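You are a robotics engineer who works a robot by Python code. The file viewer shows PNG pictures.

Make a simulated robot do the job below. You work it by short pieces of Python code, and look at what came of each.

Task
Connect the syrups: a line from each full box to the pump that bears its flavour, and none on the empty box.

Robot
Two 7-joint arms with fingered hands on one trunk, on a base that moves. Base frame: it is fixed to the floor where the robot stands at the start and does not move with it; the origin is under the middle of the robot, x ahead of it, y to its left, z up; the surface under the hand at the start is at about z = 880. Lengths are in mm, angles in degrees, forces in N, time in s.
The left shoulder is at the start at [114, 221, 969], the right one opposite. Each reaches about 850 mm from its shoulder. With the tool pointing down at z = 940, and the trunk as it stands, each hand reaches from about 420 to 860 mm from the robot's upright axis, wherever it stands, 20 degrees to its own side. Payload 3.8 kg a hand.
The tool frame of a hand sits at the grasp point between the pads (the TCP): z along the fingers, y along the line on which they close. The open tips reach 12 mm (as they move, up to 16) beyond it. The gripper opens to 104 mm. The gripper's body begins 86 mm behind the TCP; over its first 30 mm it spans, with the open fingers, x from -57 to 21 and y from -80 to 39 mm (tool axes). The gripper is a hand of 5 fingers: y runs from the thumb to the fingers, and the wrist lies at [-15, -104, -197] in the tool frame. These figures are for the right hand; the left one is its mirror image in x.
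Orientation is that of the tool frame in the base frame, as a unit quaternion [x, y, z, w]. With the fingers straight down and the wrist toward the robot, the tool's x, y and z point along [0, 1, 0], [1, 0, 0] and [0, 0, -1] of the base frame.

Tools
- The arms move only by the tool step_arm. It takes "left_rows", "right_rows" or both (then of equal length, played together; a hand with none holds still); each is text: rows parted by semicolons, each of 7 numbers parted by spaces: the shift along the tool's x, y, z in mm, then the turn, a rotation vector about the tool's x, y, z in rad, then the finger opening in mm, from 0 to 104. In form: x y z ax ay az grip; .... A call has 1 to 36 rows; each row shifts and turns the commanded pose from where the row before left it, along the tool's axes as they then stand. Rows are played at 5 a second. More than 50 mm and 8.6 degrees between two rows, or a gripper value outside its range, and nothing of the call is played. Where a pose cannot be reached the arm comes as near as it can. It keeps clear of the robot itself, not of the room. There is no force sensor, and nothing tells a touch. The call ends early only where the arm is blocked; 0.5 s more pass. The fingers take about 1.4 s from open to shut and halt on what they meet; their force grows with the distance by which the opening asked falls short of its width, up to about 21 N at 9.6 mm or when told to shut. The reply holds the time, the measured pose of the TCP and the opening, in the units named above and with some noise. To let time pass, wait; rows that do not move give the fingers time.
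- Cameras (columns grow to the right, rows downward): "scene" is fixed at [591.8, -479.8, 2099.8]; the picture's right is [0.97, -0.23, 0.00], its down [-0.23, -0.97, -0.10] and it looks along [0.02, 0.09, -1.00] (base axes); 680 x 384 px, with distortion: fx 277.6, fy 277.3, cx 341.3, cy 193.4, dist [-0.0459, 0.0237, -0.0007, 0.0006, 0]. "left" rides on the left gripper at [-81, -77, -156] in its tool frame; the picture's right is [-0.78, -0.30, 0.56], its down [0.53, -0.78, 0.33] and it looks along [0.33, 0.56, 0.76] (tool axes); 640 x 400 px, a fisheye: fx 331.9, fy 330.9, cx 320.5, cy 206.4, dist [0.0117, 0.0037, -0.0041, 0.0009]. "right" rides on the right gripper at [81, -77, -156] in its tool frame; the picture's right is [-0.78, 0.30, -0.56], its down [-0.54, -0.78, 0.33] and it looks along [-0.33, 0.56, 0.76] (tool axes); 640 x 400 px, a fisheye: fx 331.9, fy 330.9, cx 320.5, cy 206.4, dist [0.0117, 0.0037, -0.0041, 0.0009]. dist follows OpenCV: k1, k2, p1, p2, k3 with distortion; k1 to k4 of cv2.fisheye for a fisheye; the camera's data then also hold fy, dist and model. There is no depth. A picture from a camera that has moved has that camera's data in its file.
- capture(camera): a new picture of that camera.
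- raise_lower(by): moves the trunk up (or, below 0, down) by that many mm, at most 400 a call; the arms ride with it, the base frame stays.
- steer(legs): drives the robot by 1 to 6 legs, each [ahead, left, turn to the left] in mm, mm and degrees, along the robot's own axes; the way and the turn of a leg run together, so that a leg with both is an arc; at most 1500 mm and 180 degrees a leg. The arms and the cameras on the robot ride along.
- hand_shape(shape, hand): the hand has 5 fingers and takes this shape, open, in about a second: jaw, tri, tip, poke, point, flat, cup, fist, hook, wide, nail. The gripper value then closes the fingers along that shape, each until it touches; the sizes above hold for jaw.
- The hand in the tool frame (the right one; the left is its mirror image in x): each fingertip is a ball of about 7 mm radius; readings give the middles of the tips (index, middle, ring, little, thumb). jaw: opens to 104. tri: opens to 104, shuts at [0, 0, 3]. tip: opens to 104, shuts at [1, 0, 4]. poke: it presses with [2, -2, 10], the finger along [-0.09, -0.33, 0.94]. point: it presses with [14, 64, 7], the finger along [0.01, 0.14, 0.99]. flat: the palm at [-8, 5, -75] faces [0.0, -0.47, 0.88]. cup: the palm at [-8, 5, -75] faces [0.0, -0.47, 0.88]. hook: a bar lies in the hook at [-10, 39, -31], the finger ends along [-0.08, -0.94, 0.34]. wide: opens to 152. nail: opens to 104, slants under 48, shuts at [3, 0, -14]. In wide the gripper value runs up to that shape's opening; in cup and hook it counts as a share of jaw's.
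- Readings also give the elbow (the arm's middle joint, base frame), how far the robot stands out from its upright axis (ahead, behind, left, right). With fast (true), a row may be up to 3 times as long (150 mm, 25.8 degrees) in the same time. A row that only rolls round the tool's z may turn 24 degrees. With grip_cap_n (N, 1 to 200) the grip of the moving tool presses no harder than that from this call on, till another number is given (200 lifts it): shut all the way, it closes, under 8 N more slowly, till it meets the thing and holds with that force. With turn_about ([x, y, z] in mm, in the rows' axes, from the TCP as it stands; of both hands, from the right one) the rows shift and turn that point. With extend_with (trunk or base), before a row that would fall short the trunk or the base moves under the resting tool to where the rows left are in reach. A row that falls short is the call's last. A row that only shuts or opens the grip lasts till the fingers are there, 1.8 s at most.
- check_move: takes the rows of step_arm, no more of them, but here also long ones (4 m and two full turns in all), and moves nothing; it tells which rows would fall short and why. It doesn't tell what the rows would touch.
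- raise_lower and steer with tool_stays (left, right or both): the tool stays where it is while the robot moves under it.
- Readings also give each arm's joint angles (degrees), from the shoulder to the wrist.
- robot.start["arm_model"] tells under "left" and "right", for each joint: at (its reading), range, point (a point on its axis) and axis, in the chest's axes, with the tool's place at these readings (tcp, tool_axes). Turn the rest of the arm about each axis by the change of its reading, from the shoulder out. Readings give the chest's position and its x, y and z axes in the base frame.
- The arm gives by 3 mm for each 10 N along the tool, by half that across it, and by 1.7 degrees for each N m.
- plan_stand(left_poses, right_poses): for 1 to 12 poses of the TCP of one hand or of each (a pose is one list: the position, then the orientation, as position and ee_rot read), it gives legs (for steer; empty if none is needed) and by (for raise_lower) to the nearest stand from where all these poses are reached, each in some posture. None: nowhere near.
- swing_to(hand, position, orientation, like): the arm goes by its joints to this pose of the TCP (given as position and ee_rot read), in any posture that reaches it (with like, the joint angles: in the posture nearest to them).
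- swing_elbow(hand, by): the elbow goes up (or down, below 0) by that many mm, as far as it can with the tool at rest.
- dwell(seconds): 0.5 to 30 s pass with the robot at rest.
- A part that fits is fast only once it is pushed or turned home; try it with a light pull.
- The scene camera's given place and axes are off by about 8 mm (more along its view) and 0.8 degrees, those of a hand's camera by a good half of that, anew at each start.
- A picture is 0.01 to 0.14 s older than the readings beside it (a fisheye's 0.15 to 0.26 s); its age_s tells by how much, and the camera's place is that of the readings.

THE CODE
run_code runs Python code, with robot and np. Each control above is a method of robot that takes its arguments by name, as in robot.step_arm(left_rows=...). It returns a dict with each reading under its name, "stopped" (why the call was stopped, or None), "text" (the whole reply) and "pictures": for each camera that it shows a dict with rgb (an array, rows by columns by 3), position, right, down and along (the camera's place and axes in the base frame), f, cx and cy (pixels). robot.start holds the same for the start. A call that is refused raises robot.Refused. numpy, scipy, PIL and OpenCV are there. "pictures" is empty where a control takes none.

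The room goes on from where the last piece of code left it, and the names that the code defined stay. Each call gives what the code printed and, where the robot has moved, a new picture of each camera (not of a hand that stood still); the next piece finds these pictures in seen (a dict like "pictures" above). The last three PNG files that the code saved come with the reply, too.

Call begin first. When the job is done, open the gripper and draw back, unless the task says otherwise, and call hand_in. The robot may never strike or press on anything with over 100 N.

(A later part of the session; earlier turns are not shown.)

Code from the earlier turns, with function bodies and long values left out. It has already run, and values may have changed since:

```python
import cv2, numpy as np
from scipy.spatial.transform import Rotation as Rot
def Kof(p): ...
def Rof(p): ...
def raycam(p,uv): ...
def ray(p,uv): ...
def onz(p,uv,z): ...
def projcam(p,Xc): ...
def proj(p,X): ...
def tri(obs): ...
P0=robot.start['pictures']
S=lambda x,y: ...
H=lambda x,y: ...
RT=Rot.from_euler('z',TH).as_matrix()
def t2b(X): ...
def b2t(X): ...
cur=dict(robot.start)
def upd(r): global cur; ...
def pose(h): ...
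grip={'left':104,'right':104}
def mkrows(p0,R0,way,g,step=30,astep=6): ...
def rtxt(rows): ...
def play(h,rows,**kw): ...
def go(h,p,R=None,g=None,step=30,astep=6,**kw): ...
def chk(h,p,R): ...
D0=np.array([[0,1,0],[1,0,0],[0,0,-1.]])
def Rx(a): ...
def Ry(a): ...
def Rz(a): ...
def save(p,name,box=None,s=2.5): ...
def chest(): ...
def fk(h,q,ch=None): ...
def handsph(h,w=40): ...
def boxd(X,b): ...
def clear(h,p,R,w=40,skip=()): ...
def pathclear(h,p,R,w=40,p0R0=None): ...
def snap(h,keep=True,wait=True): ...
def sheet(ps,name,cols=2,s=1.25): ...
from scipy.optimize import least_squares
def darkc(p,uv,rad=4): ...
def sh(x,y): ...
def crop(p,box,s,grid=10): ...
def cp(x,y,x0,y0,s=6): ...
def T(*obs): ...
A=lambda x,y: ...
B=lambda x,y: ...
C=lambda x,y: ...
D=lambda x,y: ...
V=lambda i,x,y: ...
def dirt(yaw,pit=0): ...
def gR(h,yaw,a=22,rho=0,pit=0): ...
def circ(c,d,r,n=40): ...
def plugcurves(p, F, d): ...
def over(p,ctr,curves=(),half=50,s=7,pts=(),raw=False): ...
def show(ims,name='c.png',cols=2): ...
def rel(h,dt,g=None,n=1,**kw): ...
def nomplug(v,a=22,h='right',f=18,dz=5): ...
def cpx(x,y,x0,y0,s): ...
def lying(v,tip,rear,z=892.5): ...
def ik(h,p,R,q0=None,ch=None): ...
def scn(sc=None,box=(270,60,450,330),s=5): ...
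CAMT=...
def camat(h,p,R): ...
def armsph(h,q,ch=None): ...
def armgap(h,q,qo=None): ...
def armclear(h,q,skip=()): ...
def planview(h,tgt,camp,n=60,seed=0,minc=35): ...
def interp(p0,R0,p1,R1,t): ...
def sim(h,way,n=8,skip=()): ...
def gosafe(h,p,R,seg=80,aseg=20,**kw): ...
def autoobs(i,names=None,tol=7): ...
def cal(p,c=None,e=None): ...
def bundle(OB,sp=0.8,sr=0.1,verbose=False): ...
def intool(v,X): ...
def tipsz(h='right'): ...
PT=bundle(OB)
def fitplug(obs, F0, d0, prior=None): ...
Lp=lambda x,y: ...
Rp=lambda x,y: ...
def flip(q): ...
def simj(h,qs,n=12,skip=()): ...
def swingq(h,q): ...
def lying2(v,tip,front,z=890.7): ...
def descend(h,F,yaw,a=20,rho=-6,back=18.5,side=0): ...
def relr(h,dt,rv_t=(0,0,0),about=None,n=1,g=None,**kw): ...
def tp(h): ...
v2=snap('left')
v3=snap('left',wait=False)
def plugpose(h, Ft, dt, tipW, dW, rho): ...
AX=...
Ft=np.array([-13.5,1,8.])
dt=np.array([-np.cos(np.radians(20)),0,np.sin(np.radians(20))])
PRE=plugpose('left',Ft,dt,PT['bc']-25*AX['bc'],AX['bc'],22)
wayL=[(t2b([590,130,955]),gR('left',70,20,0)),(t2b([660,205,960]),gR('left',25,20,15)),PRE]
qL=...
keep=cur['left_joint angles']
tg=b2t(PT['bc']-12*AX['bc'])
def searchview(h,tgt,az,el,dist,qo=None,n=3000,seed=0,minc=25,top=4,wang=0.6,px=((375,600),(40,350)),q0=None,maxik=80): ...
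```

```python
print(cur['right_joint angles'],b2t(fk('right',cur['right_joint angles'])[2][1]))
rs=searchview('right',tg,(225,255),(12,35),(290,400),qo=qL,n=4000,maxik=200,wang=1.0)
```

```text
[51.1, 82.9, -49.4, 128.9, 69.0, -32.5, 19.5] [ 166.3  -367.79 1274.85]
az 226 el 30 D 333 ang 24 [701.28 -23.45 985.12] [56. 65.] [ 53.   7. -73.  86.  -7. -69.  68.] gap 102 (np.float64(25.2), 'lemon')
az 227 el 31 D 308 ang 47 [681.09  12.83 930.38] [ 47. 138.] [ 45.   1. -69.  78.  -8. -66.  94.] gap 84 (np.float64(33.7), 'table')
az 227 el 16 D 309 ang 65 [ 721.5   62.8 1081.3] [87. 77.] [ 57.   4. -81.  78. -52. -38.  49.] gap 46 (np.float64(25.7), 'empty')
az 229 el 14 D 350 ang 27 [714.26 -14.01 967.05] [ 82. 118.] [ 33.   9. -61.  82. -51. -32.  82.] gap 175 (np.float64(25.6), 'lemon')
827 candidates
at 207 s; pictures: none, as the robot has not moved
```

```python
WV=(rs[3]['p']+t2b([-12,5,0]),rs[3]['R'])
wayR=[(t2b([630,-150,1030]),WV[1]),(t2b([640,-10,980]),WV[1]),WV]
keep=cur['left_joint angles']; cur['left_joint angles']=list(qL); sim('right',wayR); cur['left_joint angles']=keep
```

```text
to [ 630. -150. 1030.] ikerr 0.0 gap 275 (np.float64(65.7), 'lemon') elbow vmax -515 q [ 13.  34. -45. 122. -32. -33.  62.]
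to [640. -10. 980.] ikerr 0.0 gap 151 (np.float64(62.0), 'lemon') elbow vmax -382 q [ 16.   8. -53.  98. -52. -33.  65.]
to [702.26  -9.01 967.05] ikerr 0.0 gap 152 (np.float64(35.7), 'lemon') elbow vmax -361 q [ 23.   3. -50.  84. -53. -26.  70.]
at 207 s; pictures: none, as the robot has not moved
```

```python
def goway(h,way,step=20,astep=5,**kw):
    p0,R0=pose(h); r=play(h,mkrows(p0,R0,way,grip[h],step,astep),**kw); p,R=pose(h)
    print(h,'at',b2t(p),'err',b2t(p-way[-1][0]),'ang %.2f'%np.degrees(Rot.from_matrix(R.T@way[-1][1]).magnitude()),'elbow',b2t(cur[h+'_elbow']),'q',cur[h+'_joint angles']); return r
goway('left',wayL,grip_cap_n=14); tp('left')
goway('right',wayR,step=35,astep=7,grip_cap_n=14)
vl=snap('left'); vr=snap('right',wait=False); tp('left')
def inhand(v,Ft,dt): return v['tp']+v['tR']@Ft, v['tR']@dt
def portcurves(n): return [circ(PT[n],AX[n],19.5 if n[0]=='b' else 14),circ(PT[n],AX[n],3.5),np.array([PT[n],PT[n]-60*AX[n]])]
Fn,dn=inhand(vl,Ft,dt)
show([over(x,Fn+22*dn,plugcurves(cal(x),Fn,dn)+portcurves('bc'),half=hf,s=s) for x,hf,s in ((vl,75,5.2),(vr,50,7.8))]) if False else show([over(x,Fn+22*dn,plugcurves(cal(x),Fn,dn)+portcurves('bc'),half=hf,s=s) for x,hf,s in ((vl,80,5),(vr,50,8))])
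```

```text
left at [694.18 237.55 926.6 ] err [ 0.79  0.21 -0.9 ] ang 0.24 elbow [ 342.75  305.31 1279.1 ] q [98.2, 55.8, -122.7, 85.9, -109.8, 61.0, -34.6]
left w 17.3 [ -9.   16.3   4.6   9.   16.1   3.7  -1.  -14.    1.6] t 211.2
right at [701.14  -8.28 968.7 ] err [-1.12  0.72  1.65] ang 0.18 elbow [ 312.   -378.32 1011.3 ] q [28.0, 7.0, -55.5, 86.1, -49.4, -31.0, 72.8]
left w 17.7 [ -9.   16.3   4.6   9.   16.1   3.7  -1.7 -14.9   2.3] t 215.2
crop origin 301 151 scale 5
crop origin 30 72 scale 8
at 215 s; pictures: scene, right, left, c.png
```

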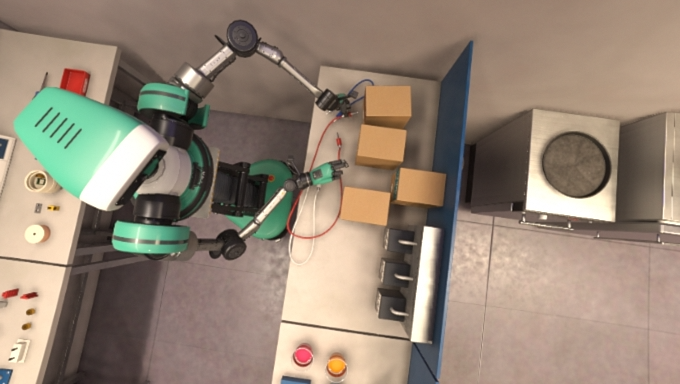

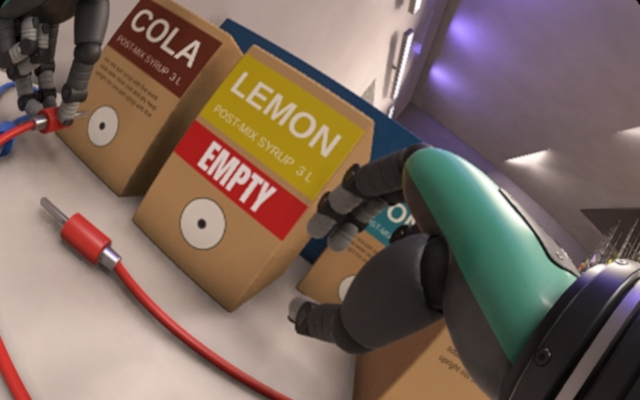

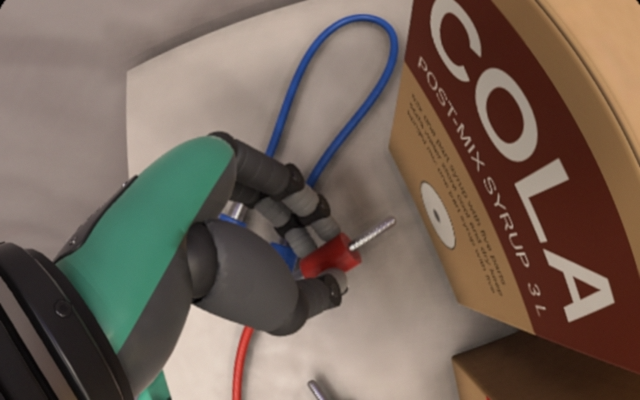

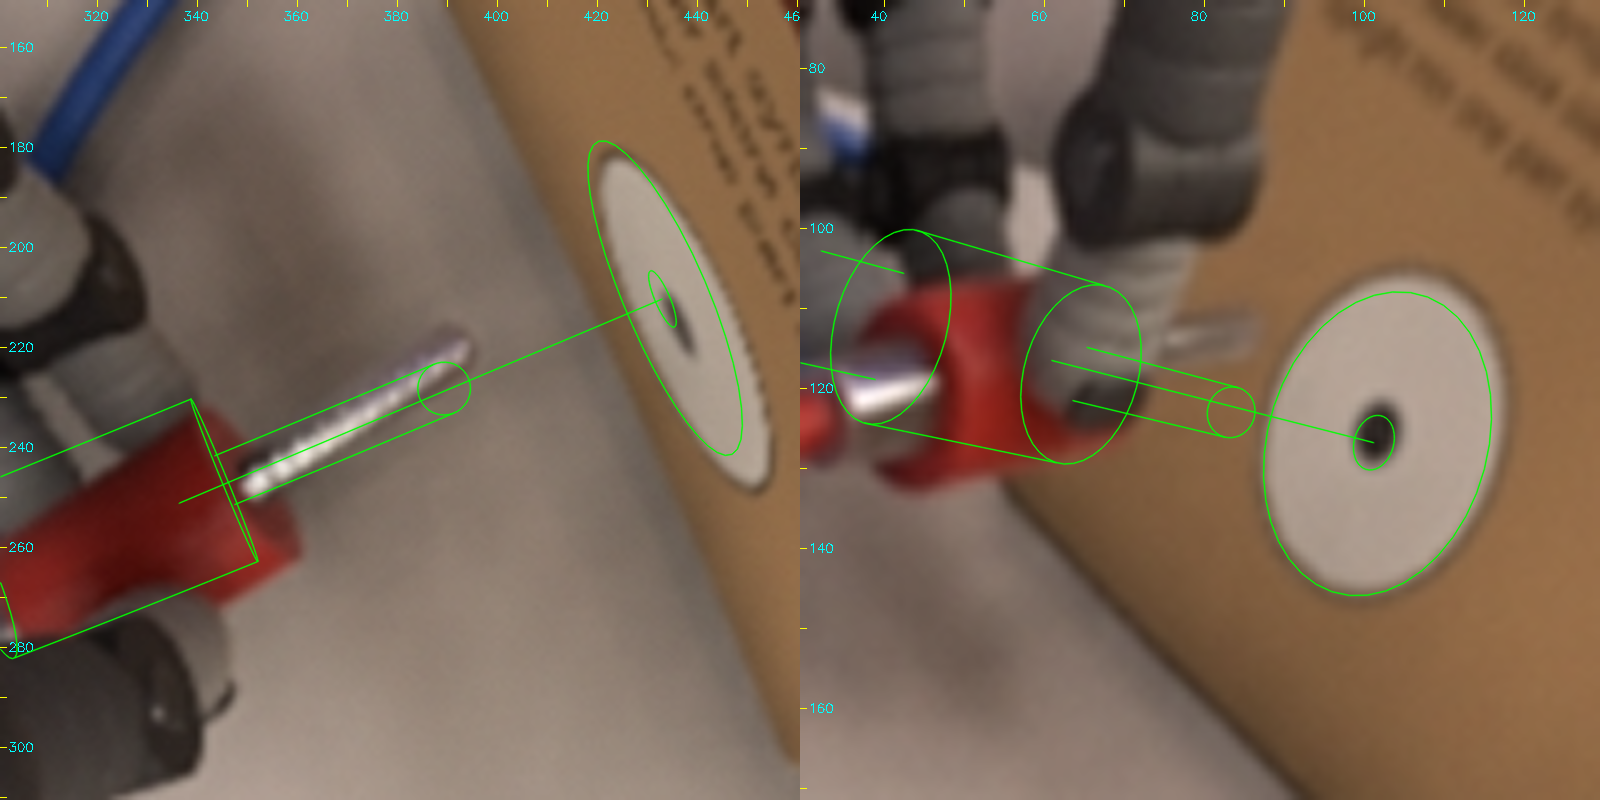

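```python
def mkpick(x0,y0,s,off=0): return lambda x,y:np.array(cpx(x-off,y,x0,y0,s))
Lp=mkpick(301,151,5);Rp=mkpick(30,72,8,800)
def anchor(v,n,uv):
    # copy of the view, shifted so that port n projects exactly on uv
    w=dict(v); w.pop('e',None); q=cal(w); r=ray(q,uv)[0]; x=PT[n]-q['position']; sh_=x-r*(x@r)
    w['e']=np.r_[Rof(v).T@sh_,0,0,0]; print(v['cam'],'anchor shift',b2t(sh_)); return w
al=anchor(vl,'bc',Lp(679,323)); ar=anchor(vr,'bc',darkc(vr,Rp(1379,432)))
Fp,dp=fitplug([(al,27,Lp(450,350)),(al,0,Lp(252,484)),(ar,27,Rp(1233,333)),(ar,-42,Rp(868,402))],Fn,dn)
def report(Fp,dp,n):
    ax=AX[n]; lat=np.cross([0,0,1.],ax); B=np.stack([ax,lat,[0,0,1.]]); t=B@(Fp+30*dp-PT[n]); d=B@dp
    print('tip (axial,left,up)',t,'yaw %.1f pitch %.1f'%(np.degrees(np.arctan2(d[1],d[0])),np.degrees(np.arcsin(d[2]))),'front',B@(Fp-PT[n]))
report(Fp,dp,'bc')
Ft,dt=intool(vl,Fp),vl['tR'].T@dp; print('F tool',Ft,'d tool',dt*100)
show([over(x,Fp+15*dp,plugcurves(cal(x),Fp,dp)+portcurves('bc'),half=hf,s=s) for x,hf,s in ((al,80,5),(ar,50,8))])
```

```text
left anchor shift [-1.06  3.27 -0.03]
right anchor shift [-0.08 -0.33 -1.22]
res px [-0.3 -1.2  1.2  1.5 -0.1 -0.1 -1.3 -0.6]
tip (axial,left,up) [-23.28   8.59   5.19] yaw 14.6 pitch 9.3 front [-51.93   1.12   0.35]
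F tool [-16.21   1.07   7.49] d tool [-98.06  17.     9.8 ]
crop origin 293 152 scale 5
crop origin 26 64 scale 8
at 215 s; pictures: c.png
```

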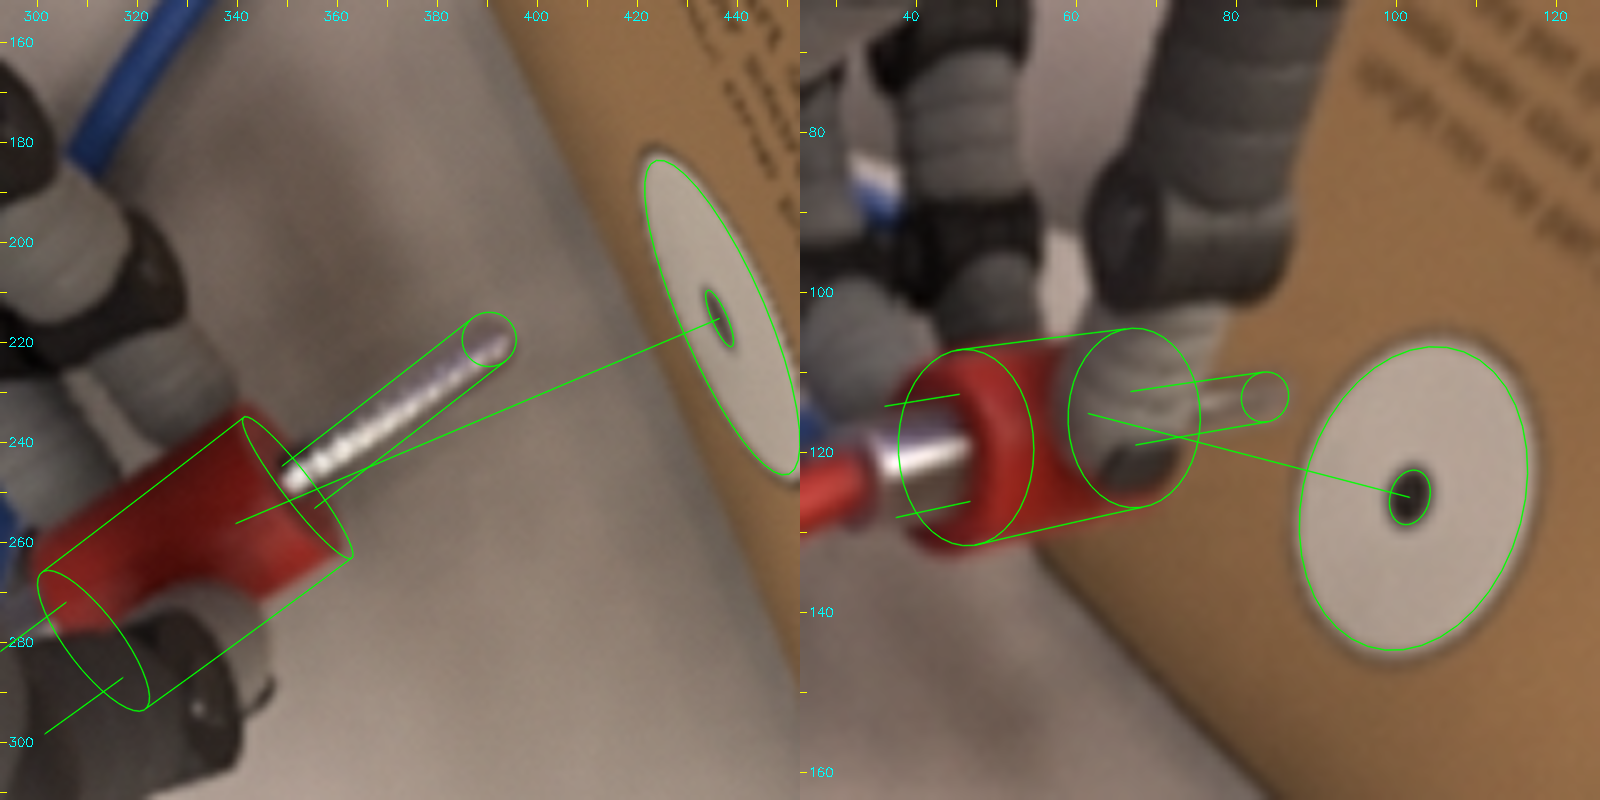

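```python
def fitplug(obs,F0,d0,edges=(),prior=None):
    def unpack(x):
        e1=np.cross(d0,[0,0,1.]);e1/=np.linalg.norm(e1);e2=np.cross(d0,e1); d=d0+x[3]*e1+x[4]*e2; return F0+x[:3],d/np.linalg.norm(d)
    cs={id(o[0]):cal(o[0]) for o in list(obs)+list(edges)}
    def res(x):
        F,d=unpack(x); r=[proj(cs[id(v)],F+s*d)[0]-uv for v,s,uv in obs]; e=[]
        for v,rad,uv in edges:
            q=cs[id(v)]; n=np.cross(ray(q,uv)[0],d); n/=np.linalg.norm(n); w=F-q['position']; e.append((abs(w@n)-rad)*332/np.linalg.norm(w))
        return np.r_[np.concatenate(r)/0.4,np.array(e)/0.4,x/np.array(prior or [50,50,50,1,1])]
    s=least_squares(res,np.zeros(5),loss='soft_l1'); print('res px',(s.fun[:-5]*0.4).round(1)); return unpack(s.x)
Fp,dp=fitplug([(al,27,Lp(450,350)),(al,0,Lp(252,484)),(ar,27,Rp(1233,333)),(ar,-30,Rp(908,390))],Fn,dn,
  edges=[(al,10,Lp(0,532)),(al,10,Lp(195,407)),(al,10,Lp(295,563)),(ar,10,Rp(950,284)),(ar,10,Rp(1020,276)),(ar,10,Rp(930,492)),(ar,10,Rp(1060,468))])
report(Fp,dp,'bc')
Ft,dt=intool(vl,Fp),vl['tR'].T@dp; print('F tool',Ft,'d tool',dt*100)
show([over(x,Fp+5*dp,plugcurves(cal(x),Fp,dp)+portcurves('bc'),half=hf,s=s) for x,hf,s in ((al,80,5),(ar,50,8))])
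```

```text
res px [ 0.  -0.  -0.1 -0.3  0.3  0.2 -0.8  0.1  2.2  1.2  0.6  0.2  0.   0.9  1.5]
tip (axial,left,up) [-23.39   7.67   5.45] yaw 10.3 pitch 12.4 front [-52.22   2.44  -0.99]
F tool [-15.68   2.79   8.1 ] d tool [-99.35   8.11   7.93]
crop origin 278 162 scale 5
crop origin 19 65 scale 8
at 215 s; pictures: c.png
```

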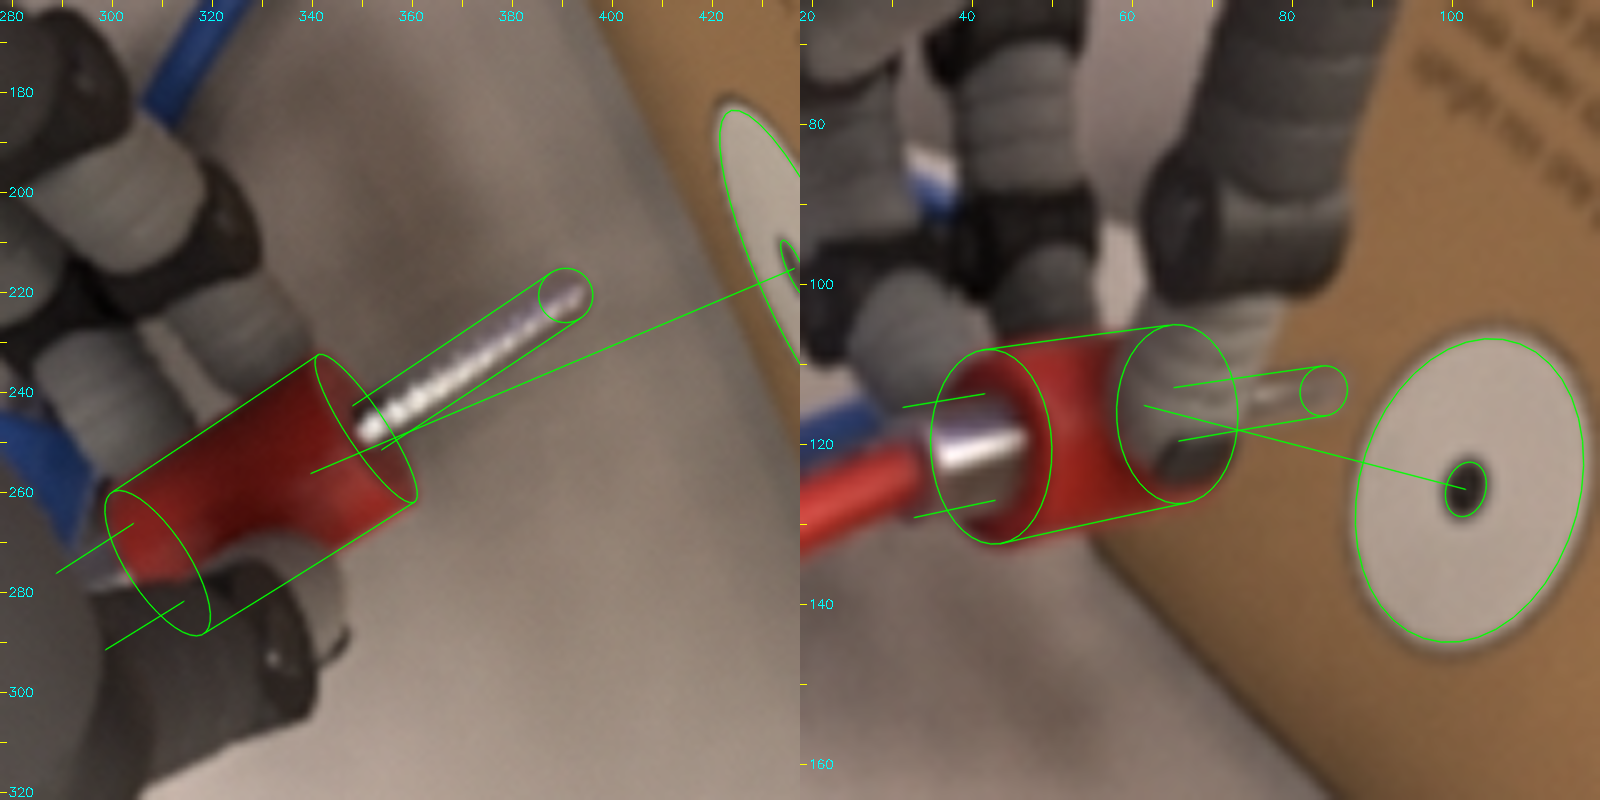

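```python
def align(h,Fp,dp,n,axial,pitch=0,yaw=0,off=(0,0),**kw):
    ax=AX[n]; lat=np.cross([0,0,1.],ax); up=np.array([0,0,1.])
    y,pt=np.radians([yaw,pitch]); dW=np.cos(pt)*(np.cos(y)*ax+np.sin(y)*lat)+np.sin(pt)*up
    dR=Rot.align_vectors([dW],[dp])[0].as_matrix(); p,R=pose(h); tip=Fp+30*dp
    tgt=PT[n]+axial*ax+off[0]*lat+off[1]*up; p1=tgt+dR@(p-tip)
    r=play(h,mkrows(p,R,[(p1,dR@R)],grip[h],kw.pop('step',6),kw.pop('astep',3)),**kw)
    pn,Rn=pose(h); print('err',b2t(pn-p1),'ang %.2f'%np.degrees(Rot.from_matrix(Rn.T@dR@R).magnitude())); tp(h)
def holepx(v,n):
    return darkc(v,proj(cal(v),PT[n])[0])
def look2(h,n,hf=(60,40),s=(7,10.5),o=None):
    global va,vb,Fn,dn,Ap,Bp
    o=o or ('left' if h=='right' else 'right')
    va=snap(h); vb=snap(o,wait=False)
    for v in (va,vb):
        if (v['cam'],n) in LASTE: v['e']=Rof(v).T@LASTE[v['cam'],n]; v['e']=np.r_[v['e'],0,0,0]
    Fn,dn=inhand(va,Ft,dt)
    if (h,n) in LASTE: pass
    ims=[];pk=[];off=0
    for x,f,ss in ((va,hf[0],s[0]),(vb,hf[1],s[1])):
        c=proj(cal(x),Fn+12*dn)[0]; x0=int(np.clip(c[0]-f,0,640-2*f));y0=int(np.clip(c[1]-f,0,400-2*f))
        ims.append(over(x,c,plugcurves(cal(x),Fn,dn)+portcurves(n),half=f,s=ss)); pk.append(mkpick(x0,y0,ss,off)); off+=ims[-1].shape[1]
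    Ap,Bp=pk
    raw=[crop(x,(int(round(p(o_,0)[0]+.5)),int(round(p(o_,0)[1]+.5)),int(round(p(o_,0)[0]+.5))+2*f,int(round(p(o_,0)[1]+.5))+2*f),ss) for x,p,o_,f,ss in ((va,Ap,0,hf[0],s[0]),(vb,Bp,ims[0].shape[1],hf[1],s[1]))]
    show(ims,'c.png'); show(raw,'d.png')
LASTE={('left','bc'):Rof(al)@al['e'][:3],('right','bc'):Rof(ar)@ar['e'][:3]}
align('left',Fp,dp,'bc',-7,pitch=9)
look2('left','bc')
```

```text
err [-0.21 -1.07  0.03] ang 0.47
left w 8.7 [-8.3  7.8  3.2  8.8 10.2  3.1 -0.3 -7.   0.7] t 217.3
crop origin 309 179 scale 7
crop origin 45 84 scale 10.5
at 218 s; pictures: scene, left, c.png, d.png
```

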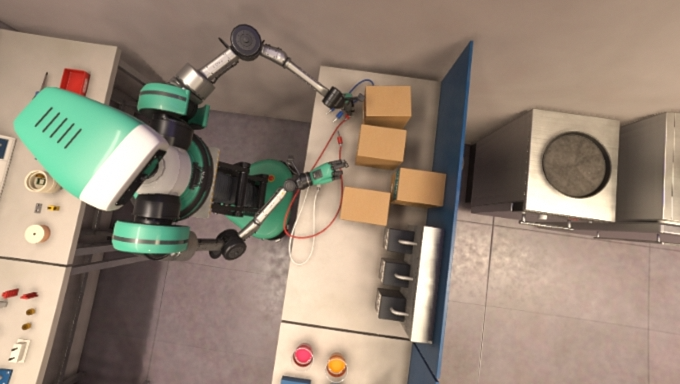

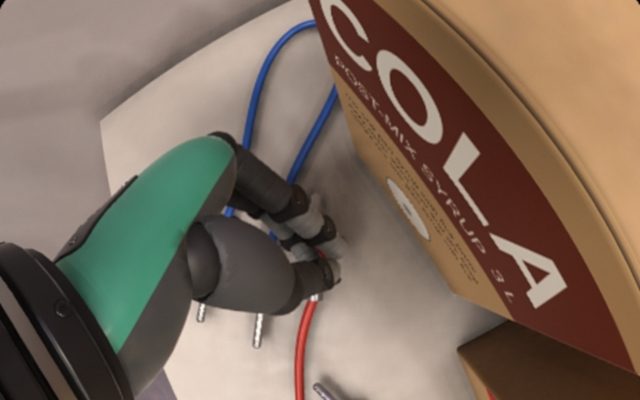

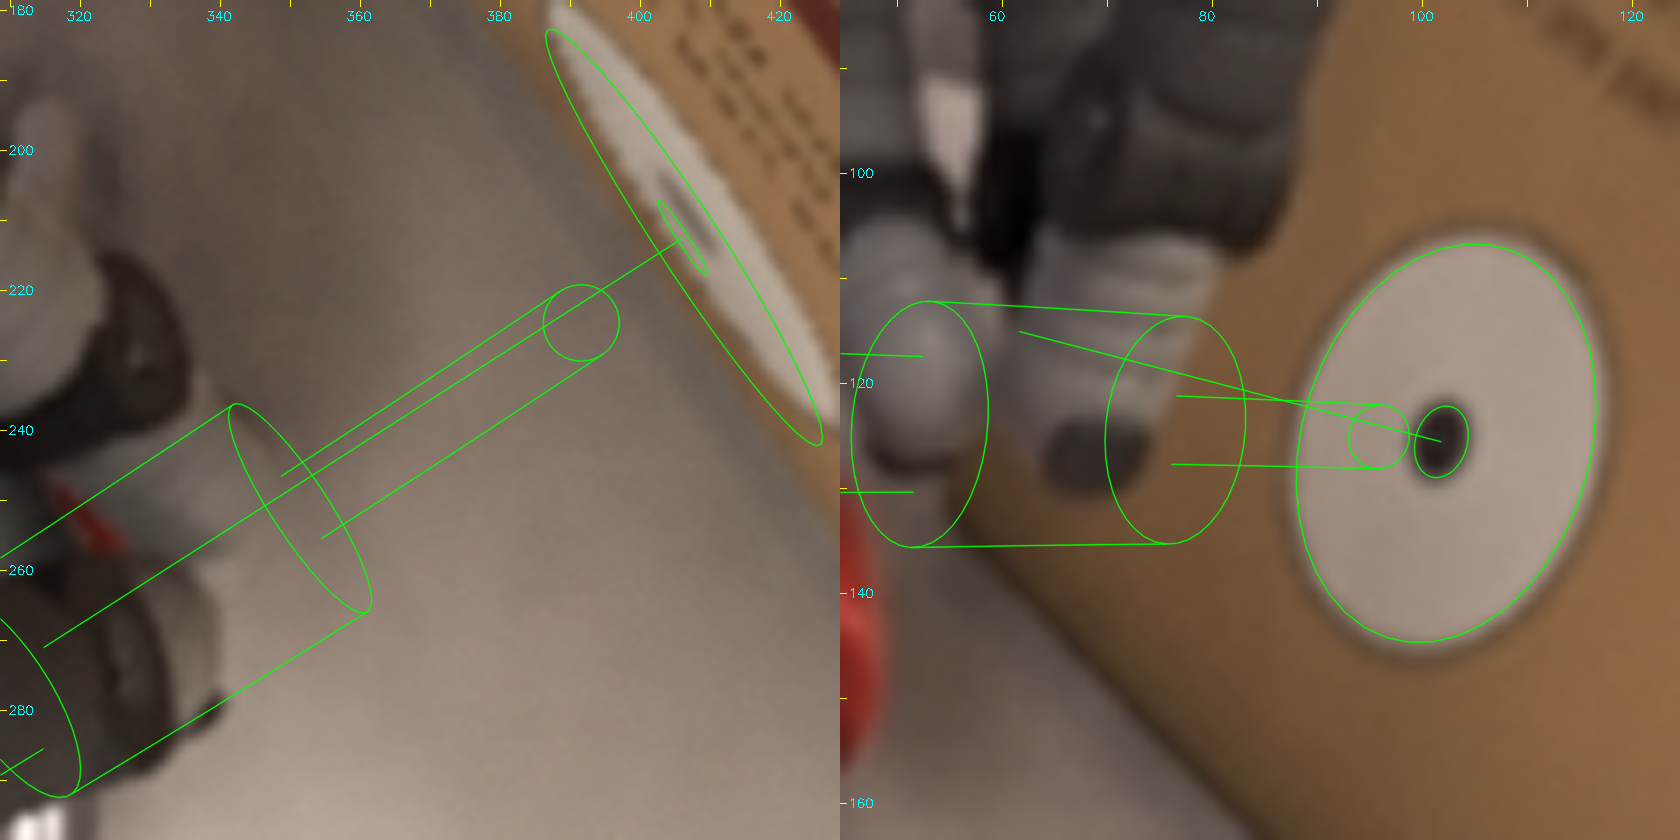

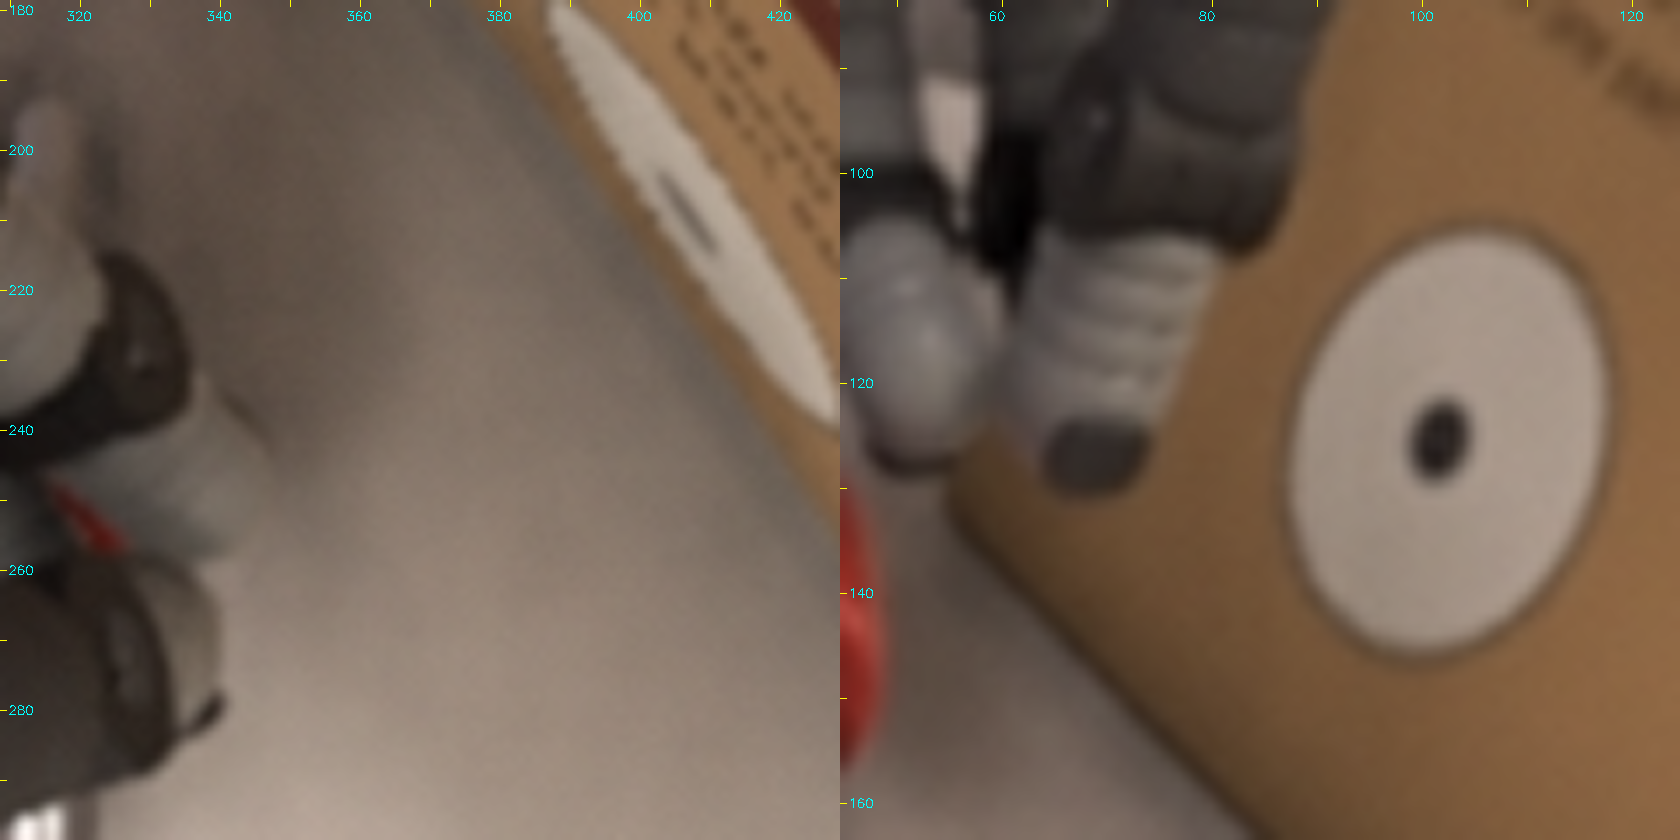

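```python
play('left',[[0,0,0,0,0,0,34]])
goway('left',[(pose('left')[0]+t2b([-25,0,25]),pose('left')[1]),(t2b([670,215,985]),gR('left',20,20,5))])
vl=snap('left'); vr=snap('right',wait=False); save(vl,'l.png',s=2); scn()
```

```text
left at [668.18 215.14 985.4 ] err [-1.82  0.14  0.4 ] ang 0.24 elbow [ 369.09  274.93 1303.3 ] q [104.9, 47.2, -123.2, 92.1, -111.8, 88.4, -16.0]
at 221 s; pictures: scene, left, l.png, s.png
```

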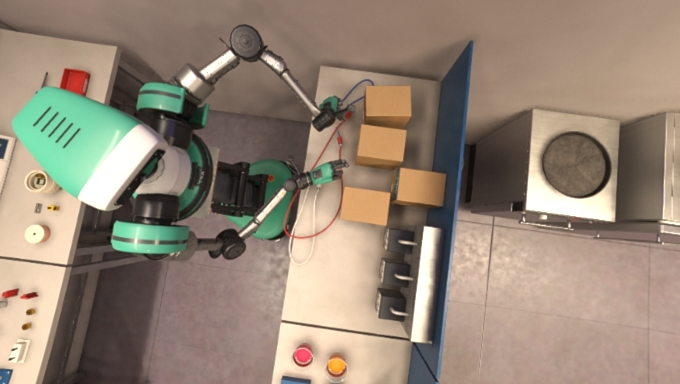

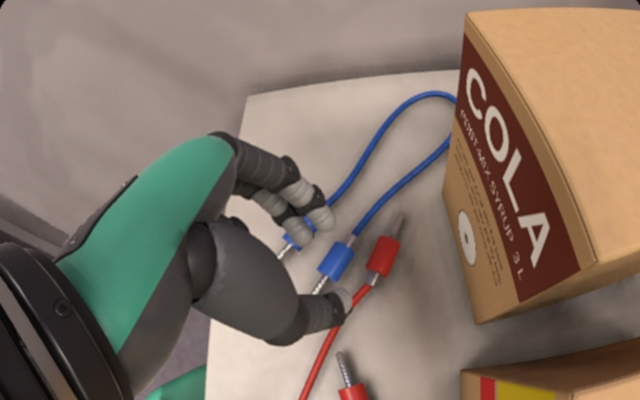

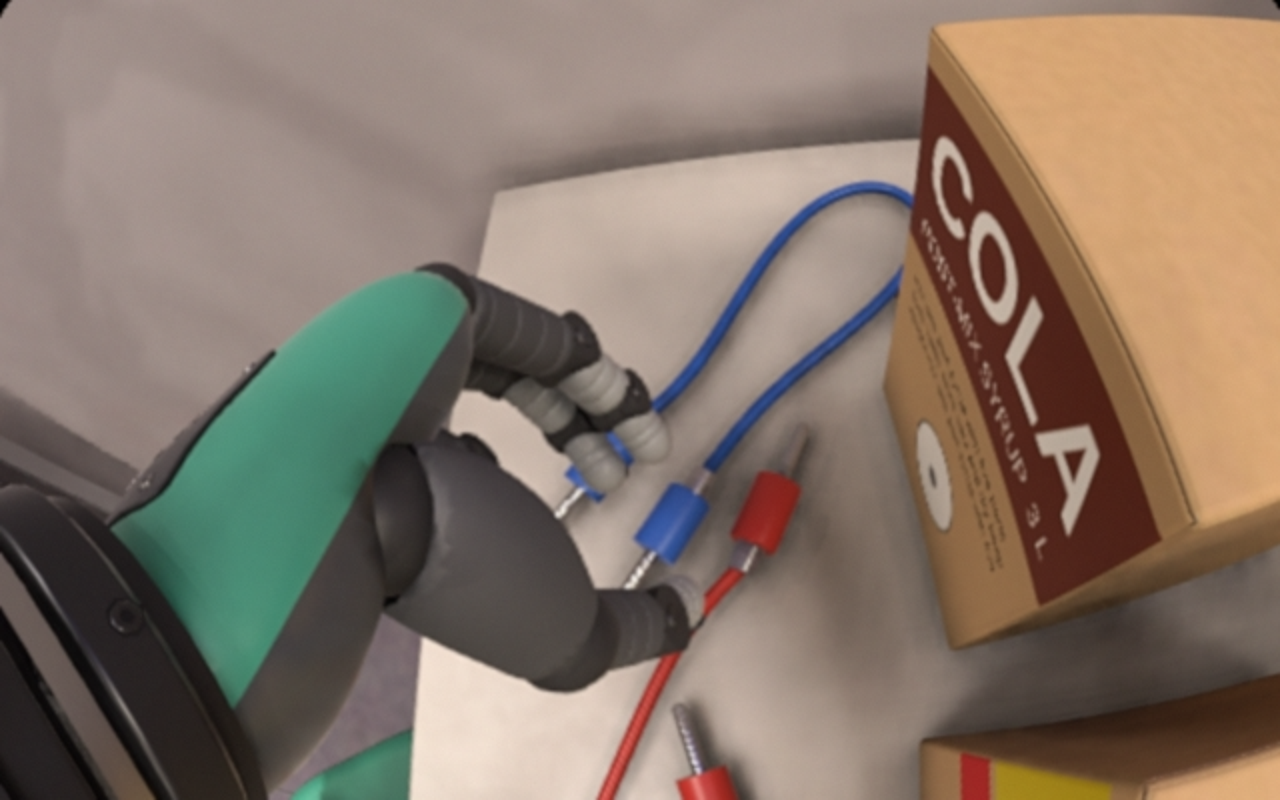

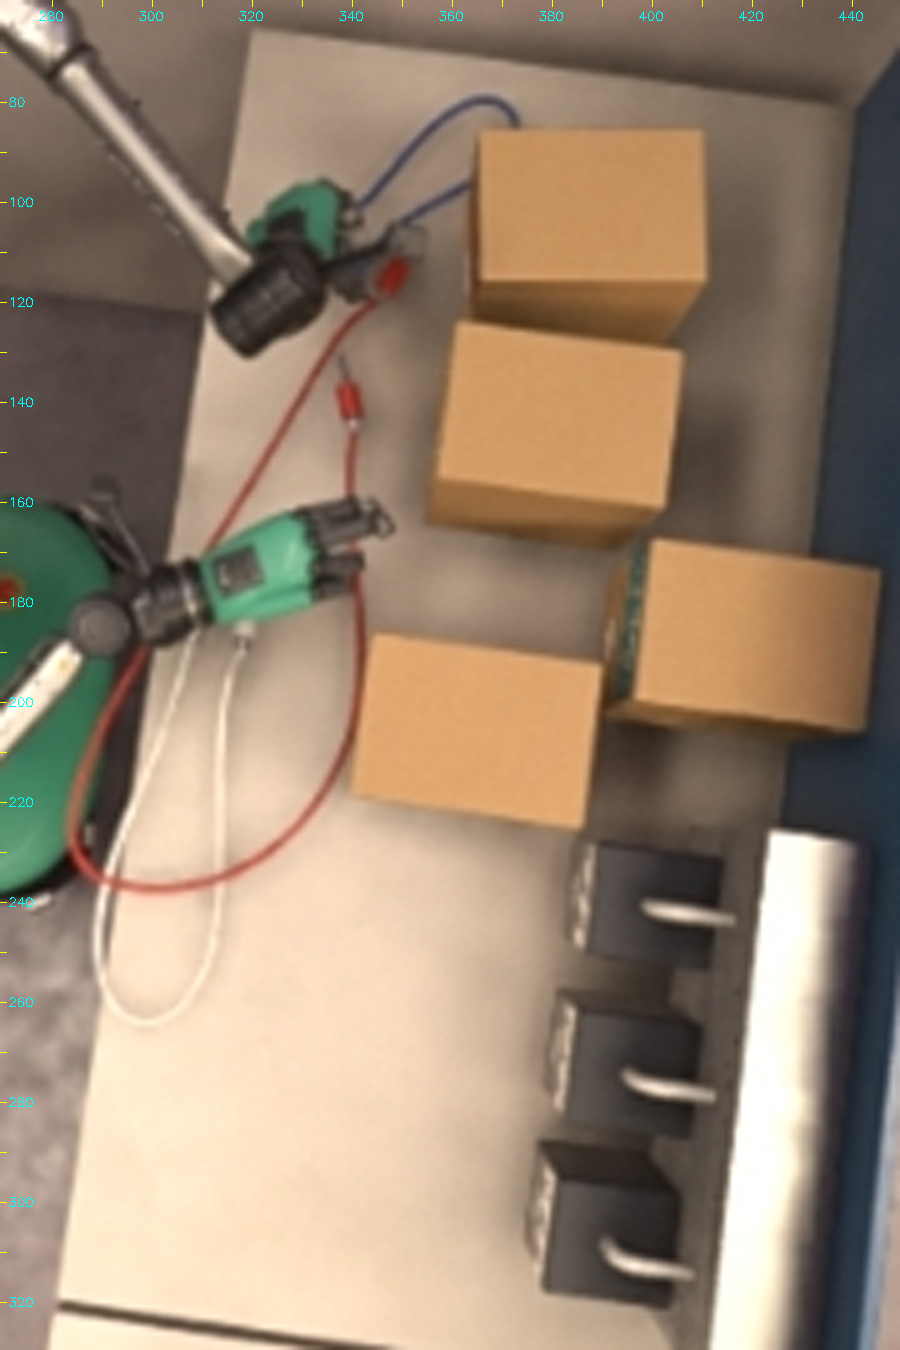

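```python
def chmodel(u,v,hd,z):
    fw=np.interp(z,[983.7,1146.3,1269.4],[77.2,13.6,-15.6]); tl=np.interp(z,[983.7,1146.3,1269.4],[21.6,8.5,np.degrees(np.arcsin(cur['chest axes'][0][2]*-1))*0+2.5])
    Rb=RT@Rz(hd); return t2b([u,v,0])+Rb@np.array([fw,0,z]),Rb@Ry(tl)
print(cur['chest axes'],b2t(cur['chest position']),b2t(np.r_[cur['robot x, y, heading'][:2],0]),cur['robot x, y, heading'][2]+21)
def ikm(h,P_,R_,ch,seeds):
    best=None
    for s in seeds:
        q,e,el=ik(h,t2b(P_),R_,s,ch)
        if best is None or e<best[1]-0.3: best=(q,e,el)
    return best
SR=[[95,0,-85,85,50,-90,110],[90,50,-80,60,70,-85,120]]
for z in (1040,1120):
  for base in [(195,-150,0),(195,-280,0),(195,-330,10)]:
    ch=chmodel(*base,z); print(z,base)
    for nm,P_,R_ in [('r2',[668,112,893],gR('right',105,5,-2)),('pc',[903,-537,928],gR('right',0,5,15)),('pt',[903,-407,928],gR('right',0,5,15))]:
        q,e,el=ikm('right',P_,R_,ch,SR); print('   ',nm,q.round(),round(e,1))
```

```text
[[0.9385, -0.3433, -0.0361], [0.3435, 0.9392, 0.0], [0.0339, -0.0124, 0.9993]] [ 123.57 -147.51 1271.3 ] [ 142.5  -147.43    0.  ] 0.8999999999999986
1040 (195, -150, 0)
    r2 [109. -14. -82.  81.  53. -85.  80.] 0.0
    pc [ 113.   31.  -76.   38.   57. -102.   94.] 0.0
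    pt [ 112.   22.  -75.   46.   58. -109.  108.] 0.0
1040 (195, -280, 0)
    r2 [115. -21. -90.  70.  58. -65.  85.] 64.5
    pc [ 112.   22.  -75.   46.   58. -109.  108.] 0.0
    pt [ 114.    3.  -75.   33.   58. -110.  115.] 0.0
1040 (195, -330, 10)
    r2 [114. -21. -90.  62.  58. -68.  85.] 55.1
    pc [ 113.   38.  -79.   63.   66. -113.  120.] 0.0
    pt [ 116.   19.  -84.   51.   70. -113.  128.] 0.0
1120 (195, -150, 0)
    r2 [ 97. -13. -91.  76.  49. -75.  81.] 0.0
    pc [102.  16. -78.  11.  56. -87.  86.] 1.2
    pt [100.  14. -78.  30.  57. -97. 105.] 0.0
1120 (195, -280, 0)
    r2 [ 92. -21. -90.  66.  42. -62.  82.] 67.0
    pc [100.  14. -78.  30.  57. -97. 105.] 0.0
    pt [102.  -8. -76.  11.  54. -96. 109.] 5.2
1120 (195, -330, 10)
    r2 [ 94. -21. -90.  57.  44. -63.  83.] 60.7
    pc [  97.   33.  -76.   54.   59. -105.  118.] 0.0
    pt [  99.   13.  -77.   39.   58. -106.  124.] 0.0
at 221 s; pictures: none, as the robot has not moved
```

```python
grip['right']=34
wr=[(t2b([640,-10,1000]),WV[1]),(t2b([600,-230,1200]),RT@Rz(10)@Ry(-30)@D0),(t2b([600,-280,1330]),RT@Rz(10)@Ry(-30)@D0)]
wl=[(t2b([640,190,1150]),gR('left',0,25,15)),(t2b([660,120,1400]),gR('left',-30,35,45))]
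sim('right',wr); sim('left',wl)
```

```text
to [ 640.  -10. 1000.] ikerr 0.0 gap 83 (np.float64(41.9), 'lemon') elbow vmax -379 q [ 23.  11. -58. 101. -46. -40.  66.]
to [ 600. -230. 1200.] ikerr 0.0 gap 89 (np.float64(68.2), 'lemon') elbow vmax -420 q [ 39.  28. -30. 140.  13. -95.  38.]
to [ 600. -280. 1330.] ikerr 0.0 gap 271 (np.float64(175.6), 'lemon') elbow vmax -478 q [  61.   25.  -17.  132.   31. -110.   30.]
to [ 640.  190. 1150.] ikerr 0.0 gap 138 (np.float64(78.4), 'cola') elbow vmax 333 q [ 125.   66. -115.  112. -108.   91.  -37.]
to [ 660.  120. 1400.] ikerr 0.0 gap 202 (np.float64(98.0), 'wall') elbow vmax 334 q [132.  53. -95.  73. -68.  96. -72.]
at 221 s; pictures: none, as the robot has not moved
```

```python
goway('right',wr,step=35,astep=7)
for w in wl: gosafe('left',*w)
r=upd(robot.raise_lower(by=-110)); print(b2t(cur['chest position']),b2t(cur['left_position']),b2t(cur['right_position']),b2t(cur['left_elbow']))
r=upd(robot.steer(legs=[[55,-20,0]])); print(b2t(np.r_[cur['robot x, y, heading'][:2],0]))
r=upd(robot.raise_lower(by=-115)); print(b2t(cur['chest position']),b2t(cur['left_position']),b2t(cur['right_position']),b2t(cur['left_elbow']),cur['left_joint angles'],cur['right_joint angles'])
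```

```text
right at [ 600.22 -280.32 1327.7 ] err [ 0.22 -0.32 -2.3 ] ang 0.22 elbow [ 411.56 -496.49 1163.  ] q [62.2, 28.2, -18.0, 131.8, 33.7, -107.9, 33.1]
left at [ 639.28  188.3  1151.  ] err [-0.72 -1.7   1.  ] elbow [ 283.45  333.96 1330.9 ] q [123.2, 66.8, -112.6, 112.8, -108.0, 92.2, -36.9] w 32.5
left at [ 659.3   118.01 1401.  ] err [-0.7  -1.99  1.  ] elbow [ 310.42  294.4  1391.7 ] q [131.8, 53.2, -93.1, 73.7, -68.6, 96.6, -70.8] w 32.5
[ 151.34 -147.03 1158.  ] [ 659.01  117.36 1292.8 ] [ 600.46 -282.05 1219.2 ] [ 364.54  296.54 1232.1 ]
[ 194.43 -170.55    0.  ]
[ 253.   -165.74 1030.6 ] [ 711.4    97.52 1179.3 ] [ 653.3  -301.93 1104.2 ] [ 453.86  289.05 1095.8 ] [126.1, 56.3, -52.7, 86.2, -80.1, 115.2, -59.2] [88.6, 36.5, -19.3, 139.9, 49.9, -115.8, 47.0]
at 238 s; pictures: scene, right, left
```

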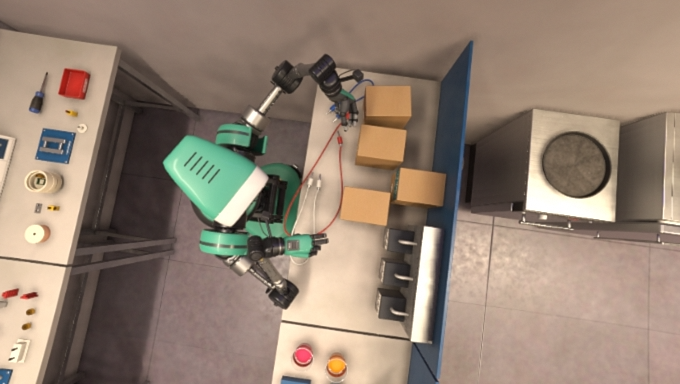

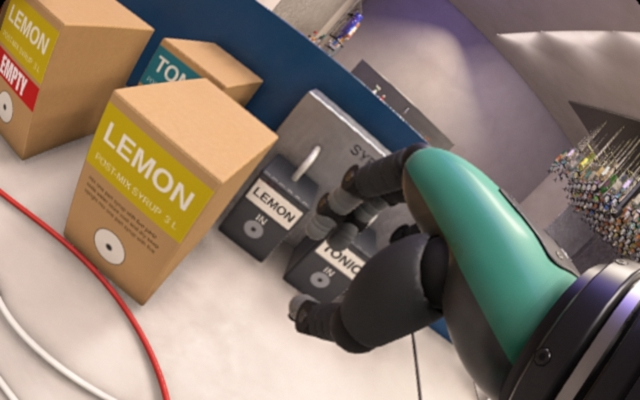

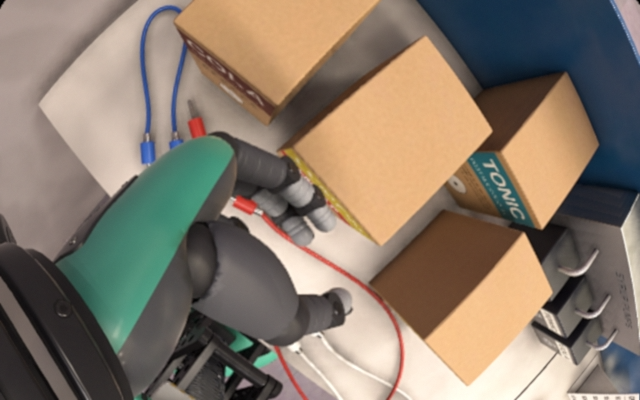

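```python
FtR=np.array([17.,-1,3.5]);dtR=np.array([np.cos(np.radians(4)),0,np.sin(np.radians(4))])
PRE=plugpose('right',FtR,dtR,PT['pc']-45*AX['pc'],AX['pc'],15)
qR,e,_=ik('right',*PRE,[113,31,-76,38,57,-102,94]); print(qR,e)
tg=b2t(PT['pc']-12*AX['pc'])
rs=searchview('left',tg,(112,135),(12,35),(230,360),qo=qR,n=5000,maxik=100,wang=0.5,px=((380,560),(60,330)),minc=30)
print(cur['right_joint angles'],b2t(cur['right_elbow']))
```

```text
[ 112.4    51.65  -76.46   75.91   65.67 -113.    109.58] 0.0027573543629521584
az 135 el 31 D 262 ang 45 [ 715.63 -547.26  978.11] [524.  76.] [  99.  -19.  -69.   66. -116.   55.    7.] gap 32 (np.float64(34.5), 'table')
769 candidates
[88.6, 36.5, -19.3, 139.9, 49.9, -115.8, 47.0] [ 536.14 -548.39  967.9 ]
at 238 s; pictures: none, as the robot has not moved
```

```python
print('flipped'); rs1=searchview('left',tg,(112,140),(10,35),(320,420),qo=qR,n=4000,maxik=120,wang=1.0,px=((380,560),(60,330)),minc=35,top=6)
print('plain'); rs2=searchview('left',tg,(112,140),(10,35),(320,420),qo=qR,n=4000,maxik=120,wang=1.0,px=((380,560),(60,330)),minc=35,top=6,q0=[95,10,-70,80,60,-50,40])
```

```text
flipped
az 130 el 34 D 332 ang 18 [ 710.67 -441.84  961.11] [501. 134.] [ 104.   -3.  -73.   86. -116.   72.  -12.] gap 90 (np.float64(36.6), 'table')
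az 123 el 33 D 331 ang 28 [ 764.46 -438.01  967.62] [461. 234.] [ 105.   -7.  -73.   78. -122.   74.    8.] gap 56 (np.float64(39.6), 'table')
az 135 el 32 D 335 ang 29 [ 720.05 -468.88  965.16] [493. 195.] [ 106.  -13.  -74.   79. -125.   77.   17.] gap 63 (np.float64(37.4), 'table')
az 119 el 29 D 323 ang 44 [ 767.5  -450.76  977.16] [459. 227.] [ 102.   -8.  -68.   75. -117.   68.   17.] gap 45 (np.float64(37.6), 'lemon')
az 129 el 33 D 332 ang 33 [ 681.14 -470.84  996.54] [500.  68.] [ 100.   -4.  -68.   87. -110.   65.   -7.] gap 53 (np.float64(58.6), 'table')
az 134 el 33 D 333 ang 34 [ 714.3  -467.21  967.35] [518. 226.] [ 110.  -15.  -73.   73. -114.   80.   22.] gap 56 (np.float64(45.0), 'table')
544 candidates
plain
az 122 el 33 D 344 ang 29 [ 675.35 -410.89  984.17] [558.  89.] [ 97.   0. -60.  87.  80. -80. 158.] gap 99 (np.float64(36.9), 'lemon')
az 135 el 14 D 326 ang 87 [ 734.91 -494.54  972.18] [482. 261.] [122. -10. -93.  79.  69. -40. -95.] gap 45 (np.float64(35.2), 'table')
az 130 el 12 D 326 ang 92 [ 758.98 -473.37  982.02] [453. 238.] [ 156.  -18. -128.   82.   22.   -3.   -4.] gap 40 (np.float64(42.0), 'table')
az 134 el 12 D 333 ang 85 [ 713.6  -489.28  980.12] [516. 239.] [ 157.  -17. -124.   87.   17.   -3.   -7.] gap 59 (np.float64(38.5), 'table')
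az 126 el 35 D 369 ang 29 [ 651.84 -410.8  1007.8 ] [557.  76.] [100.   0. -60.  91.  81. -82. 165.] gap 90 (np.float64(64.8), 'table')
az 133 el 10 D 335 ang 97 [ 746.4  -474.56  980.19] [459. 250.] [ 157.  -18. -127.   85.   28.   -6.   -4.] gap 50 (np.float64(43.2), 'table')
544 candidates
at 238 s; pictures: none, as the robot has not moved
```

```python
WV=(rs1[0]['p']+t2b([0,0,6]),rs1[0]['R']); print(RT.T@WV[1])
LP=(t2b([800,120,1290]),gR('left',-45,45,55))
sim('left',[LP])
gosafe('left',*LP)
wr=[(t2b([620,-120,1030]),gR('right',95,10,-10)),(t2b([655,112,945]),gR('right',105,5,-2))]
sim('right',wr)
```

```text
[[-0.89  0.43  0.14]
 [ 0.02  0.35 -0.94]
 [-0.45 -0.83 -0.32]]
to [ 800.  120. 1290.] ikerr 17.2 gap 300 (np.float64(96.8), 'empty') elbow vmax 283 q [ 155.   23. -125.   11.  -31.  111.  -98.]
left at [ 787.09  116.61 1272.1 ] err [-12.91  -3.39 -17.9 ] elbow [ 488.81  154.75 1218.3 ] q [152.4, 24.3, -98.7, 13.1, -56.8, 115.1, -96.7] w 32.5
to [ 620. -120. 1030.] ikerr 0.0 gap 144 (np.float64(49.9), 'lemon') elbow vmax -455 q [ 108.   19.  -56.  126.   60. -113.   87.]
to [655. 112. 945.] ikerr 0.0 gap 37 (np.float64(40.0), 'empty') elbow vmax -264 q [110. -18. -73.  76.  51. -93.  76.]
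at 241 s; pictures: scene, left
```

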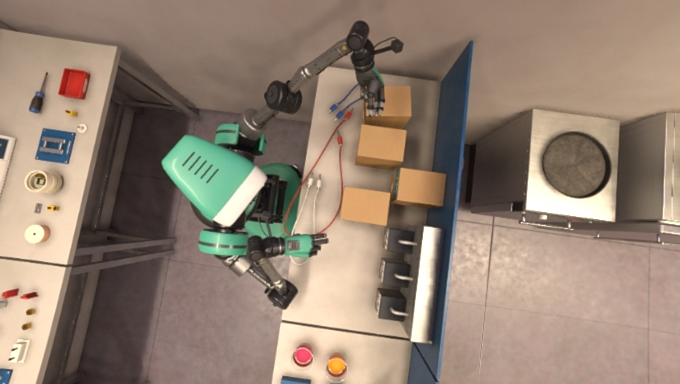

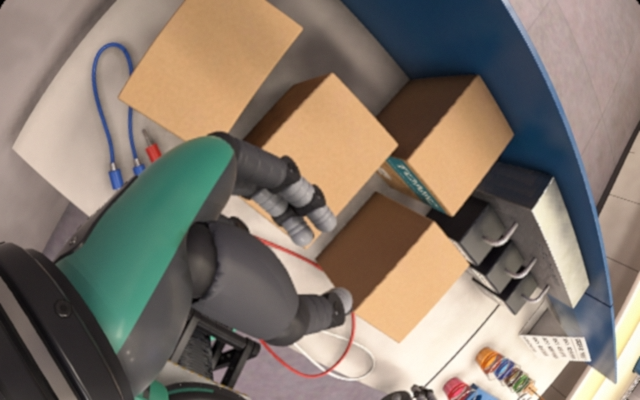

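```python
LP=(t2b([720,140,1300]),gR('left',-40,50,55))
sim('left',[LP]); gosafe('left',*LP)
sim('right',wr)
```

```text
to [ 720.  140. 1300.] ikerr 0.0 gap 318 (np.float64(157.3), 'wall') elbow vmax 255 q [163.  48. -97.  52. -55. 108. -73.]
left at [ 720.65  138.45 1298.2 ] err [ 0.65 -1.55 -1.8 ] elbow [ 409.59  257.59 1191.1 ] q [162.3, 49.1, -95.5, 53.6, -56.3, 107.9, -71.5] w 32.5
to [ 620. -120. 1030.] ikerr 0.0 gap 214 (np.float64(49.7), 'lemon') elbow vmax -456 q [ 108.   19.  -56.  126.   60. -113.   88.]
to [655. 112. 945.] ikerr 0.0 gap 117 (np.float64(40.0), 'empty') elbow vmax -264 q [110. -18. -73.  77.  52. -93.  76.]
at 243 s; pictures: scene, left
```

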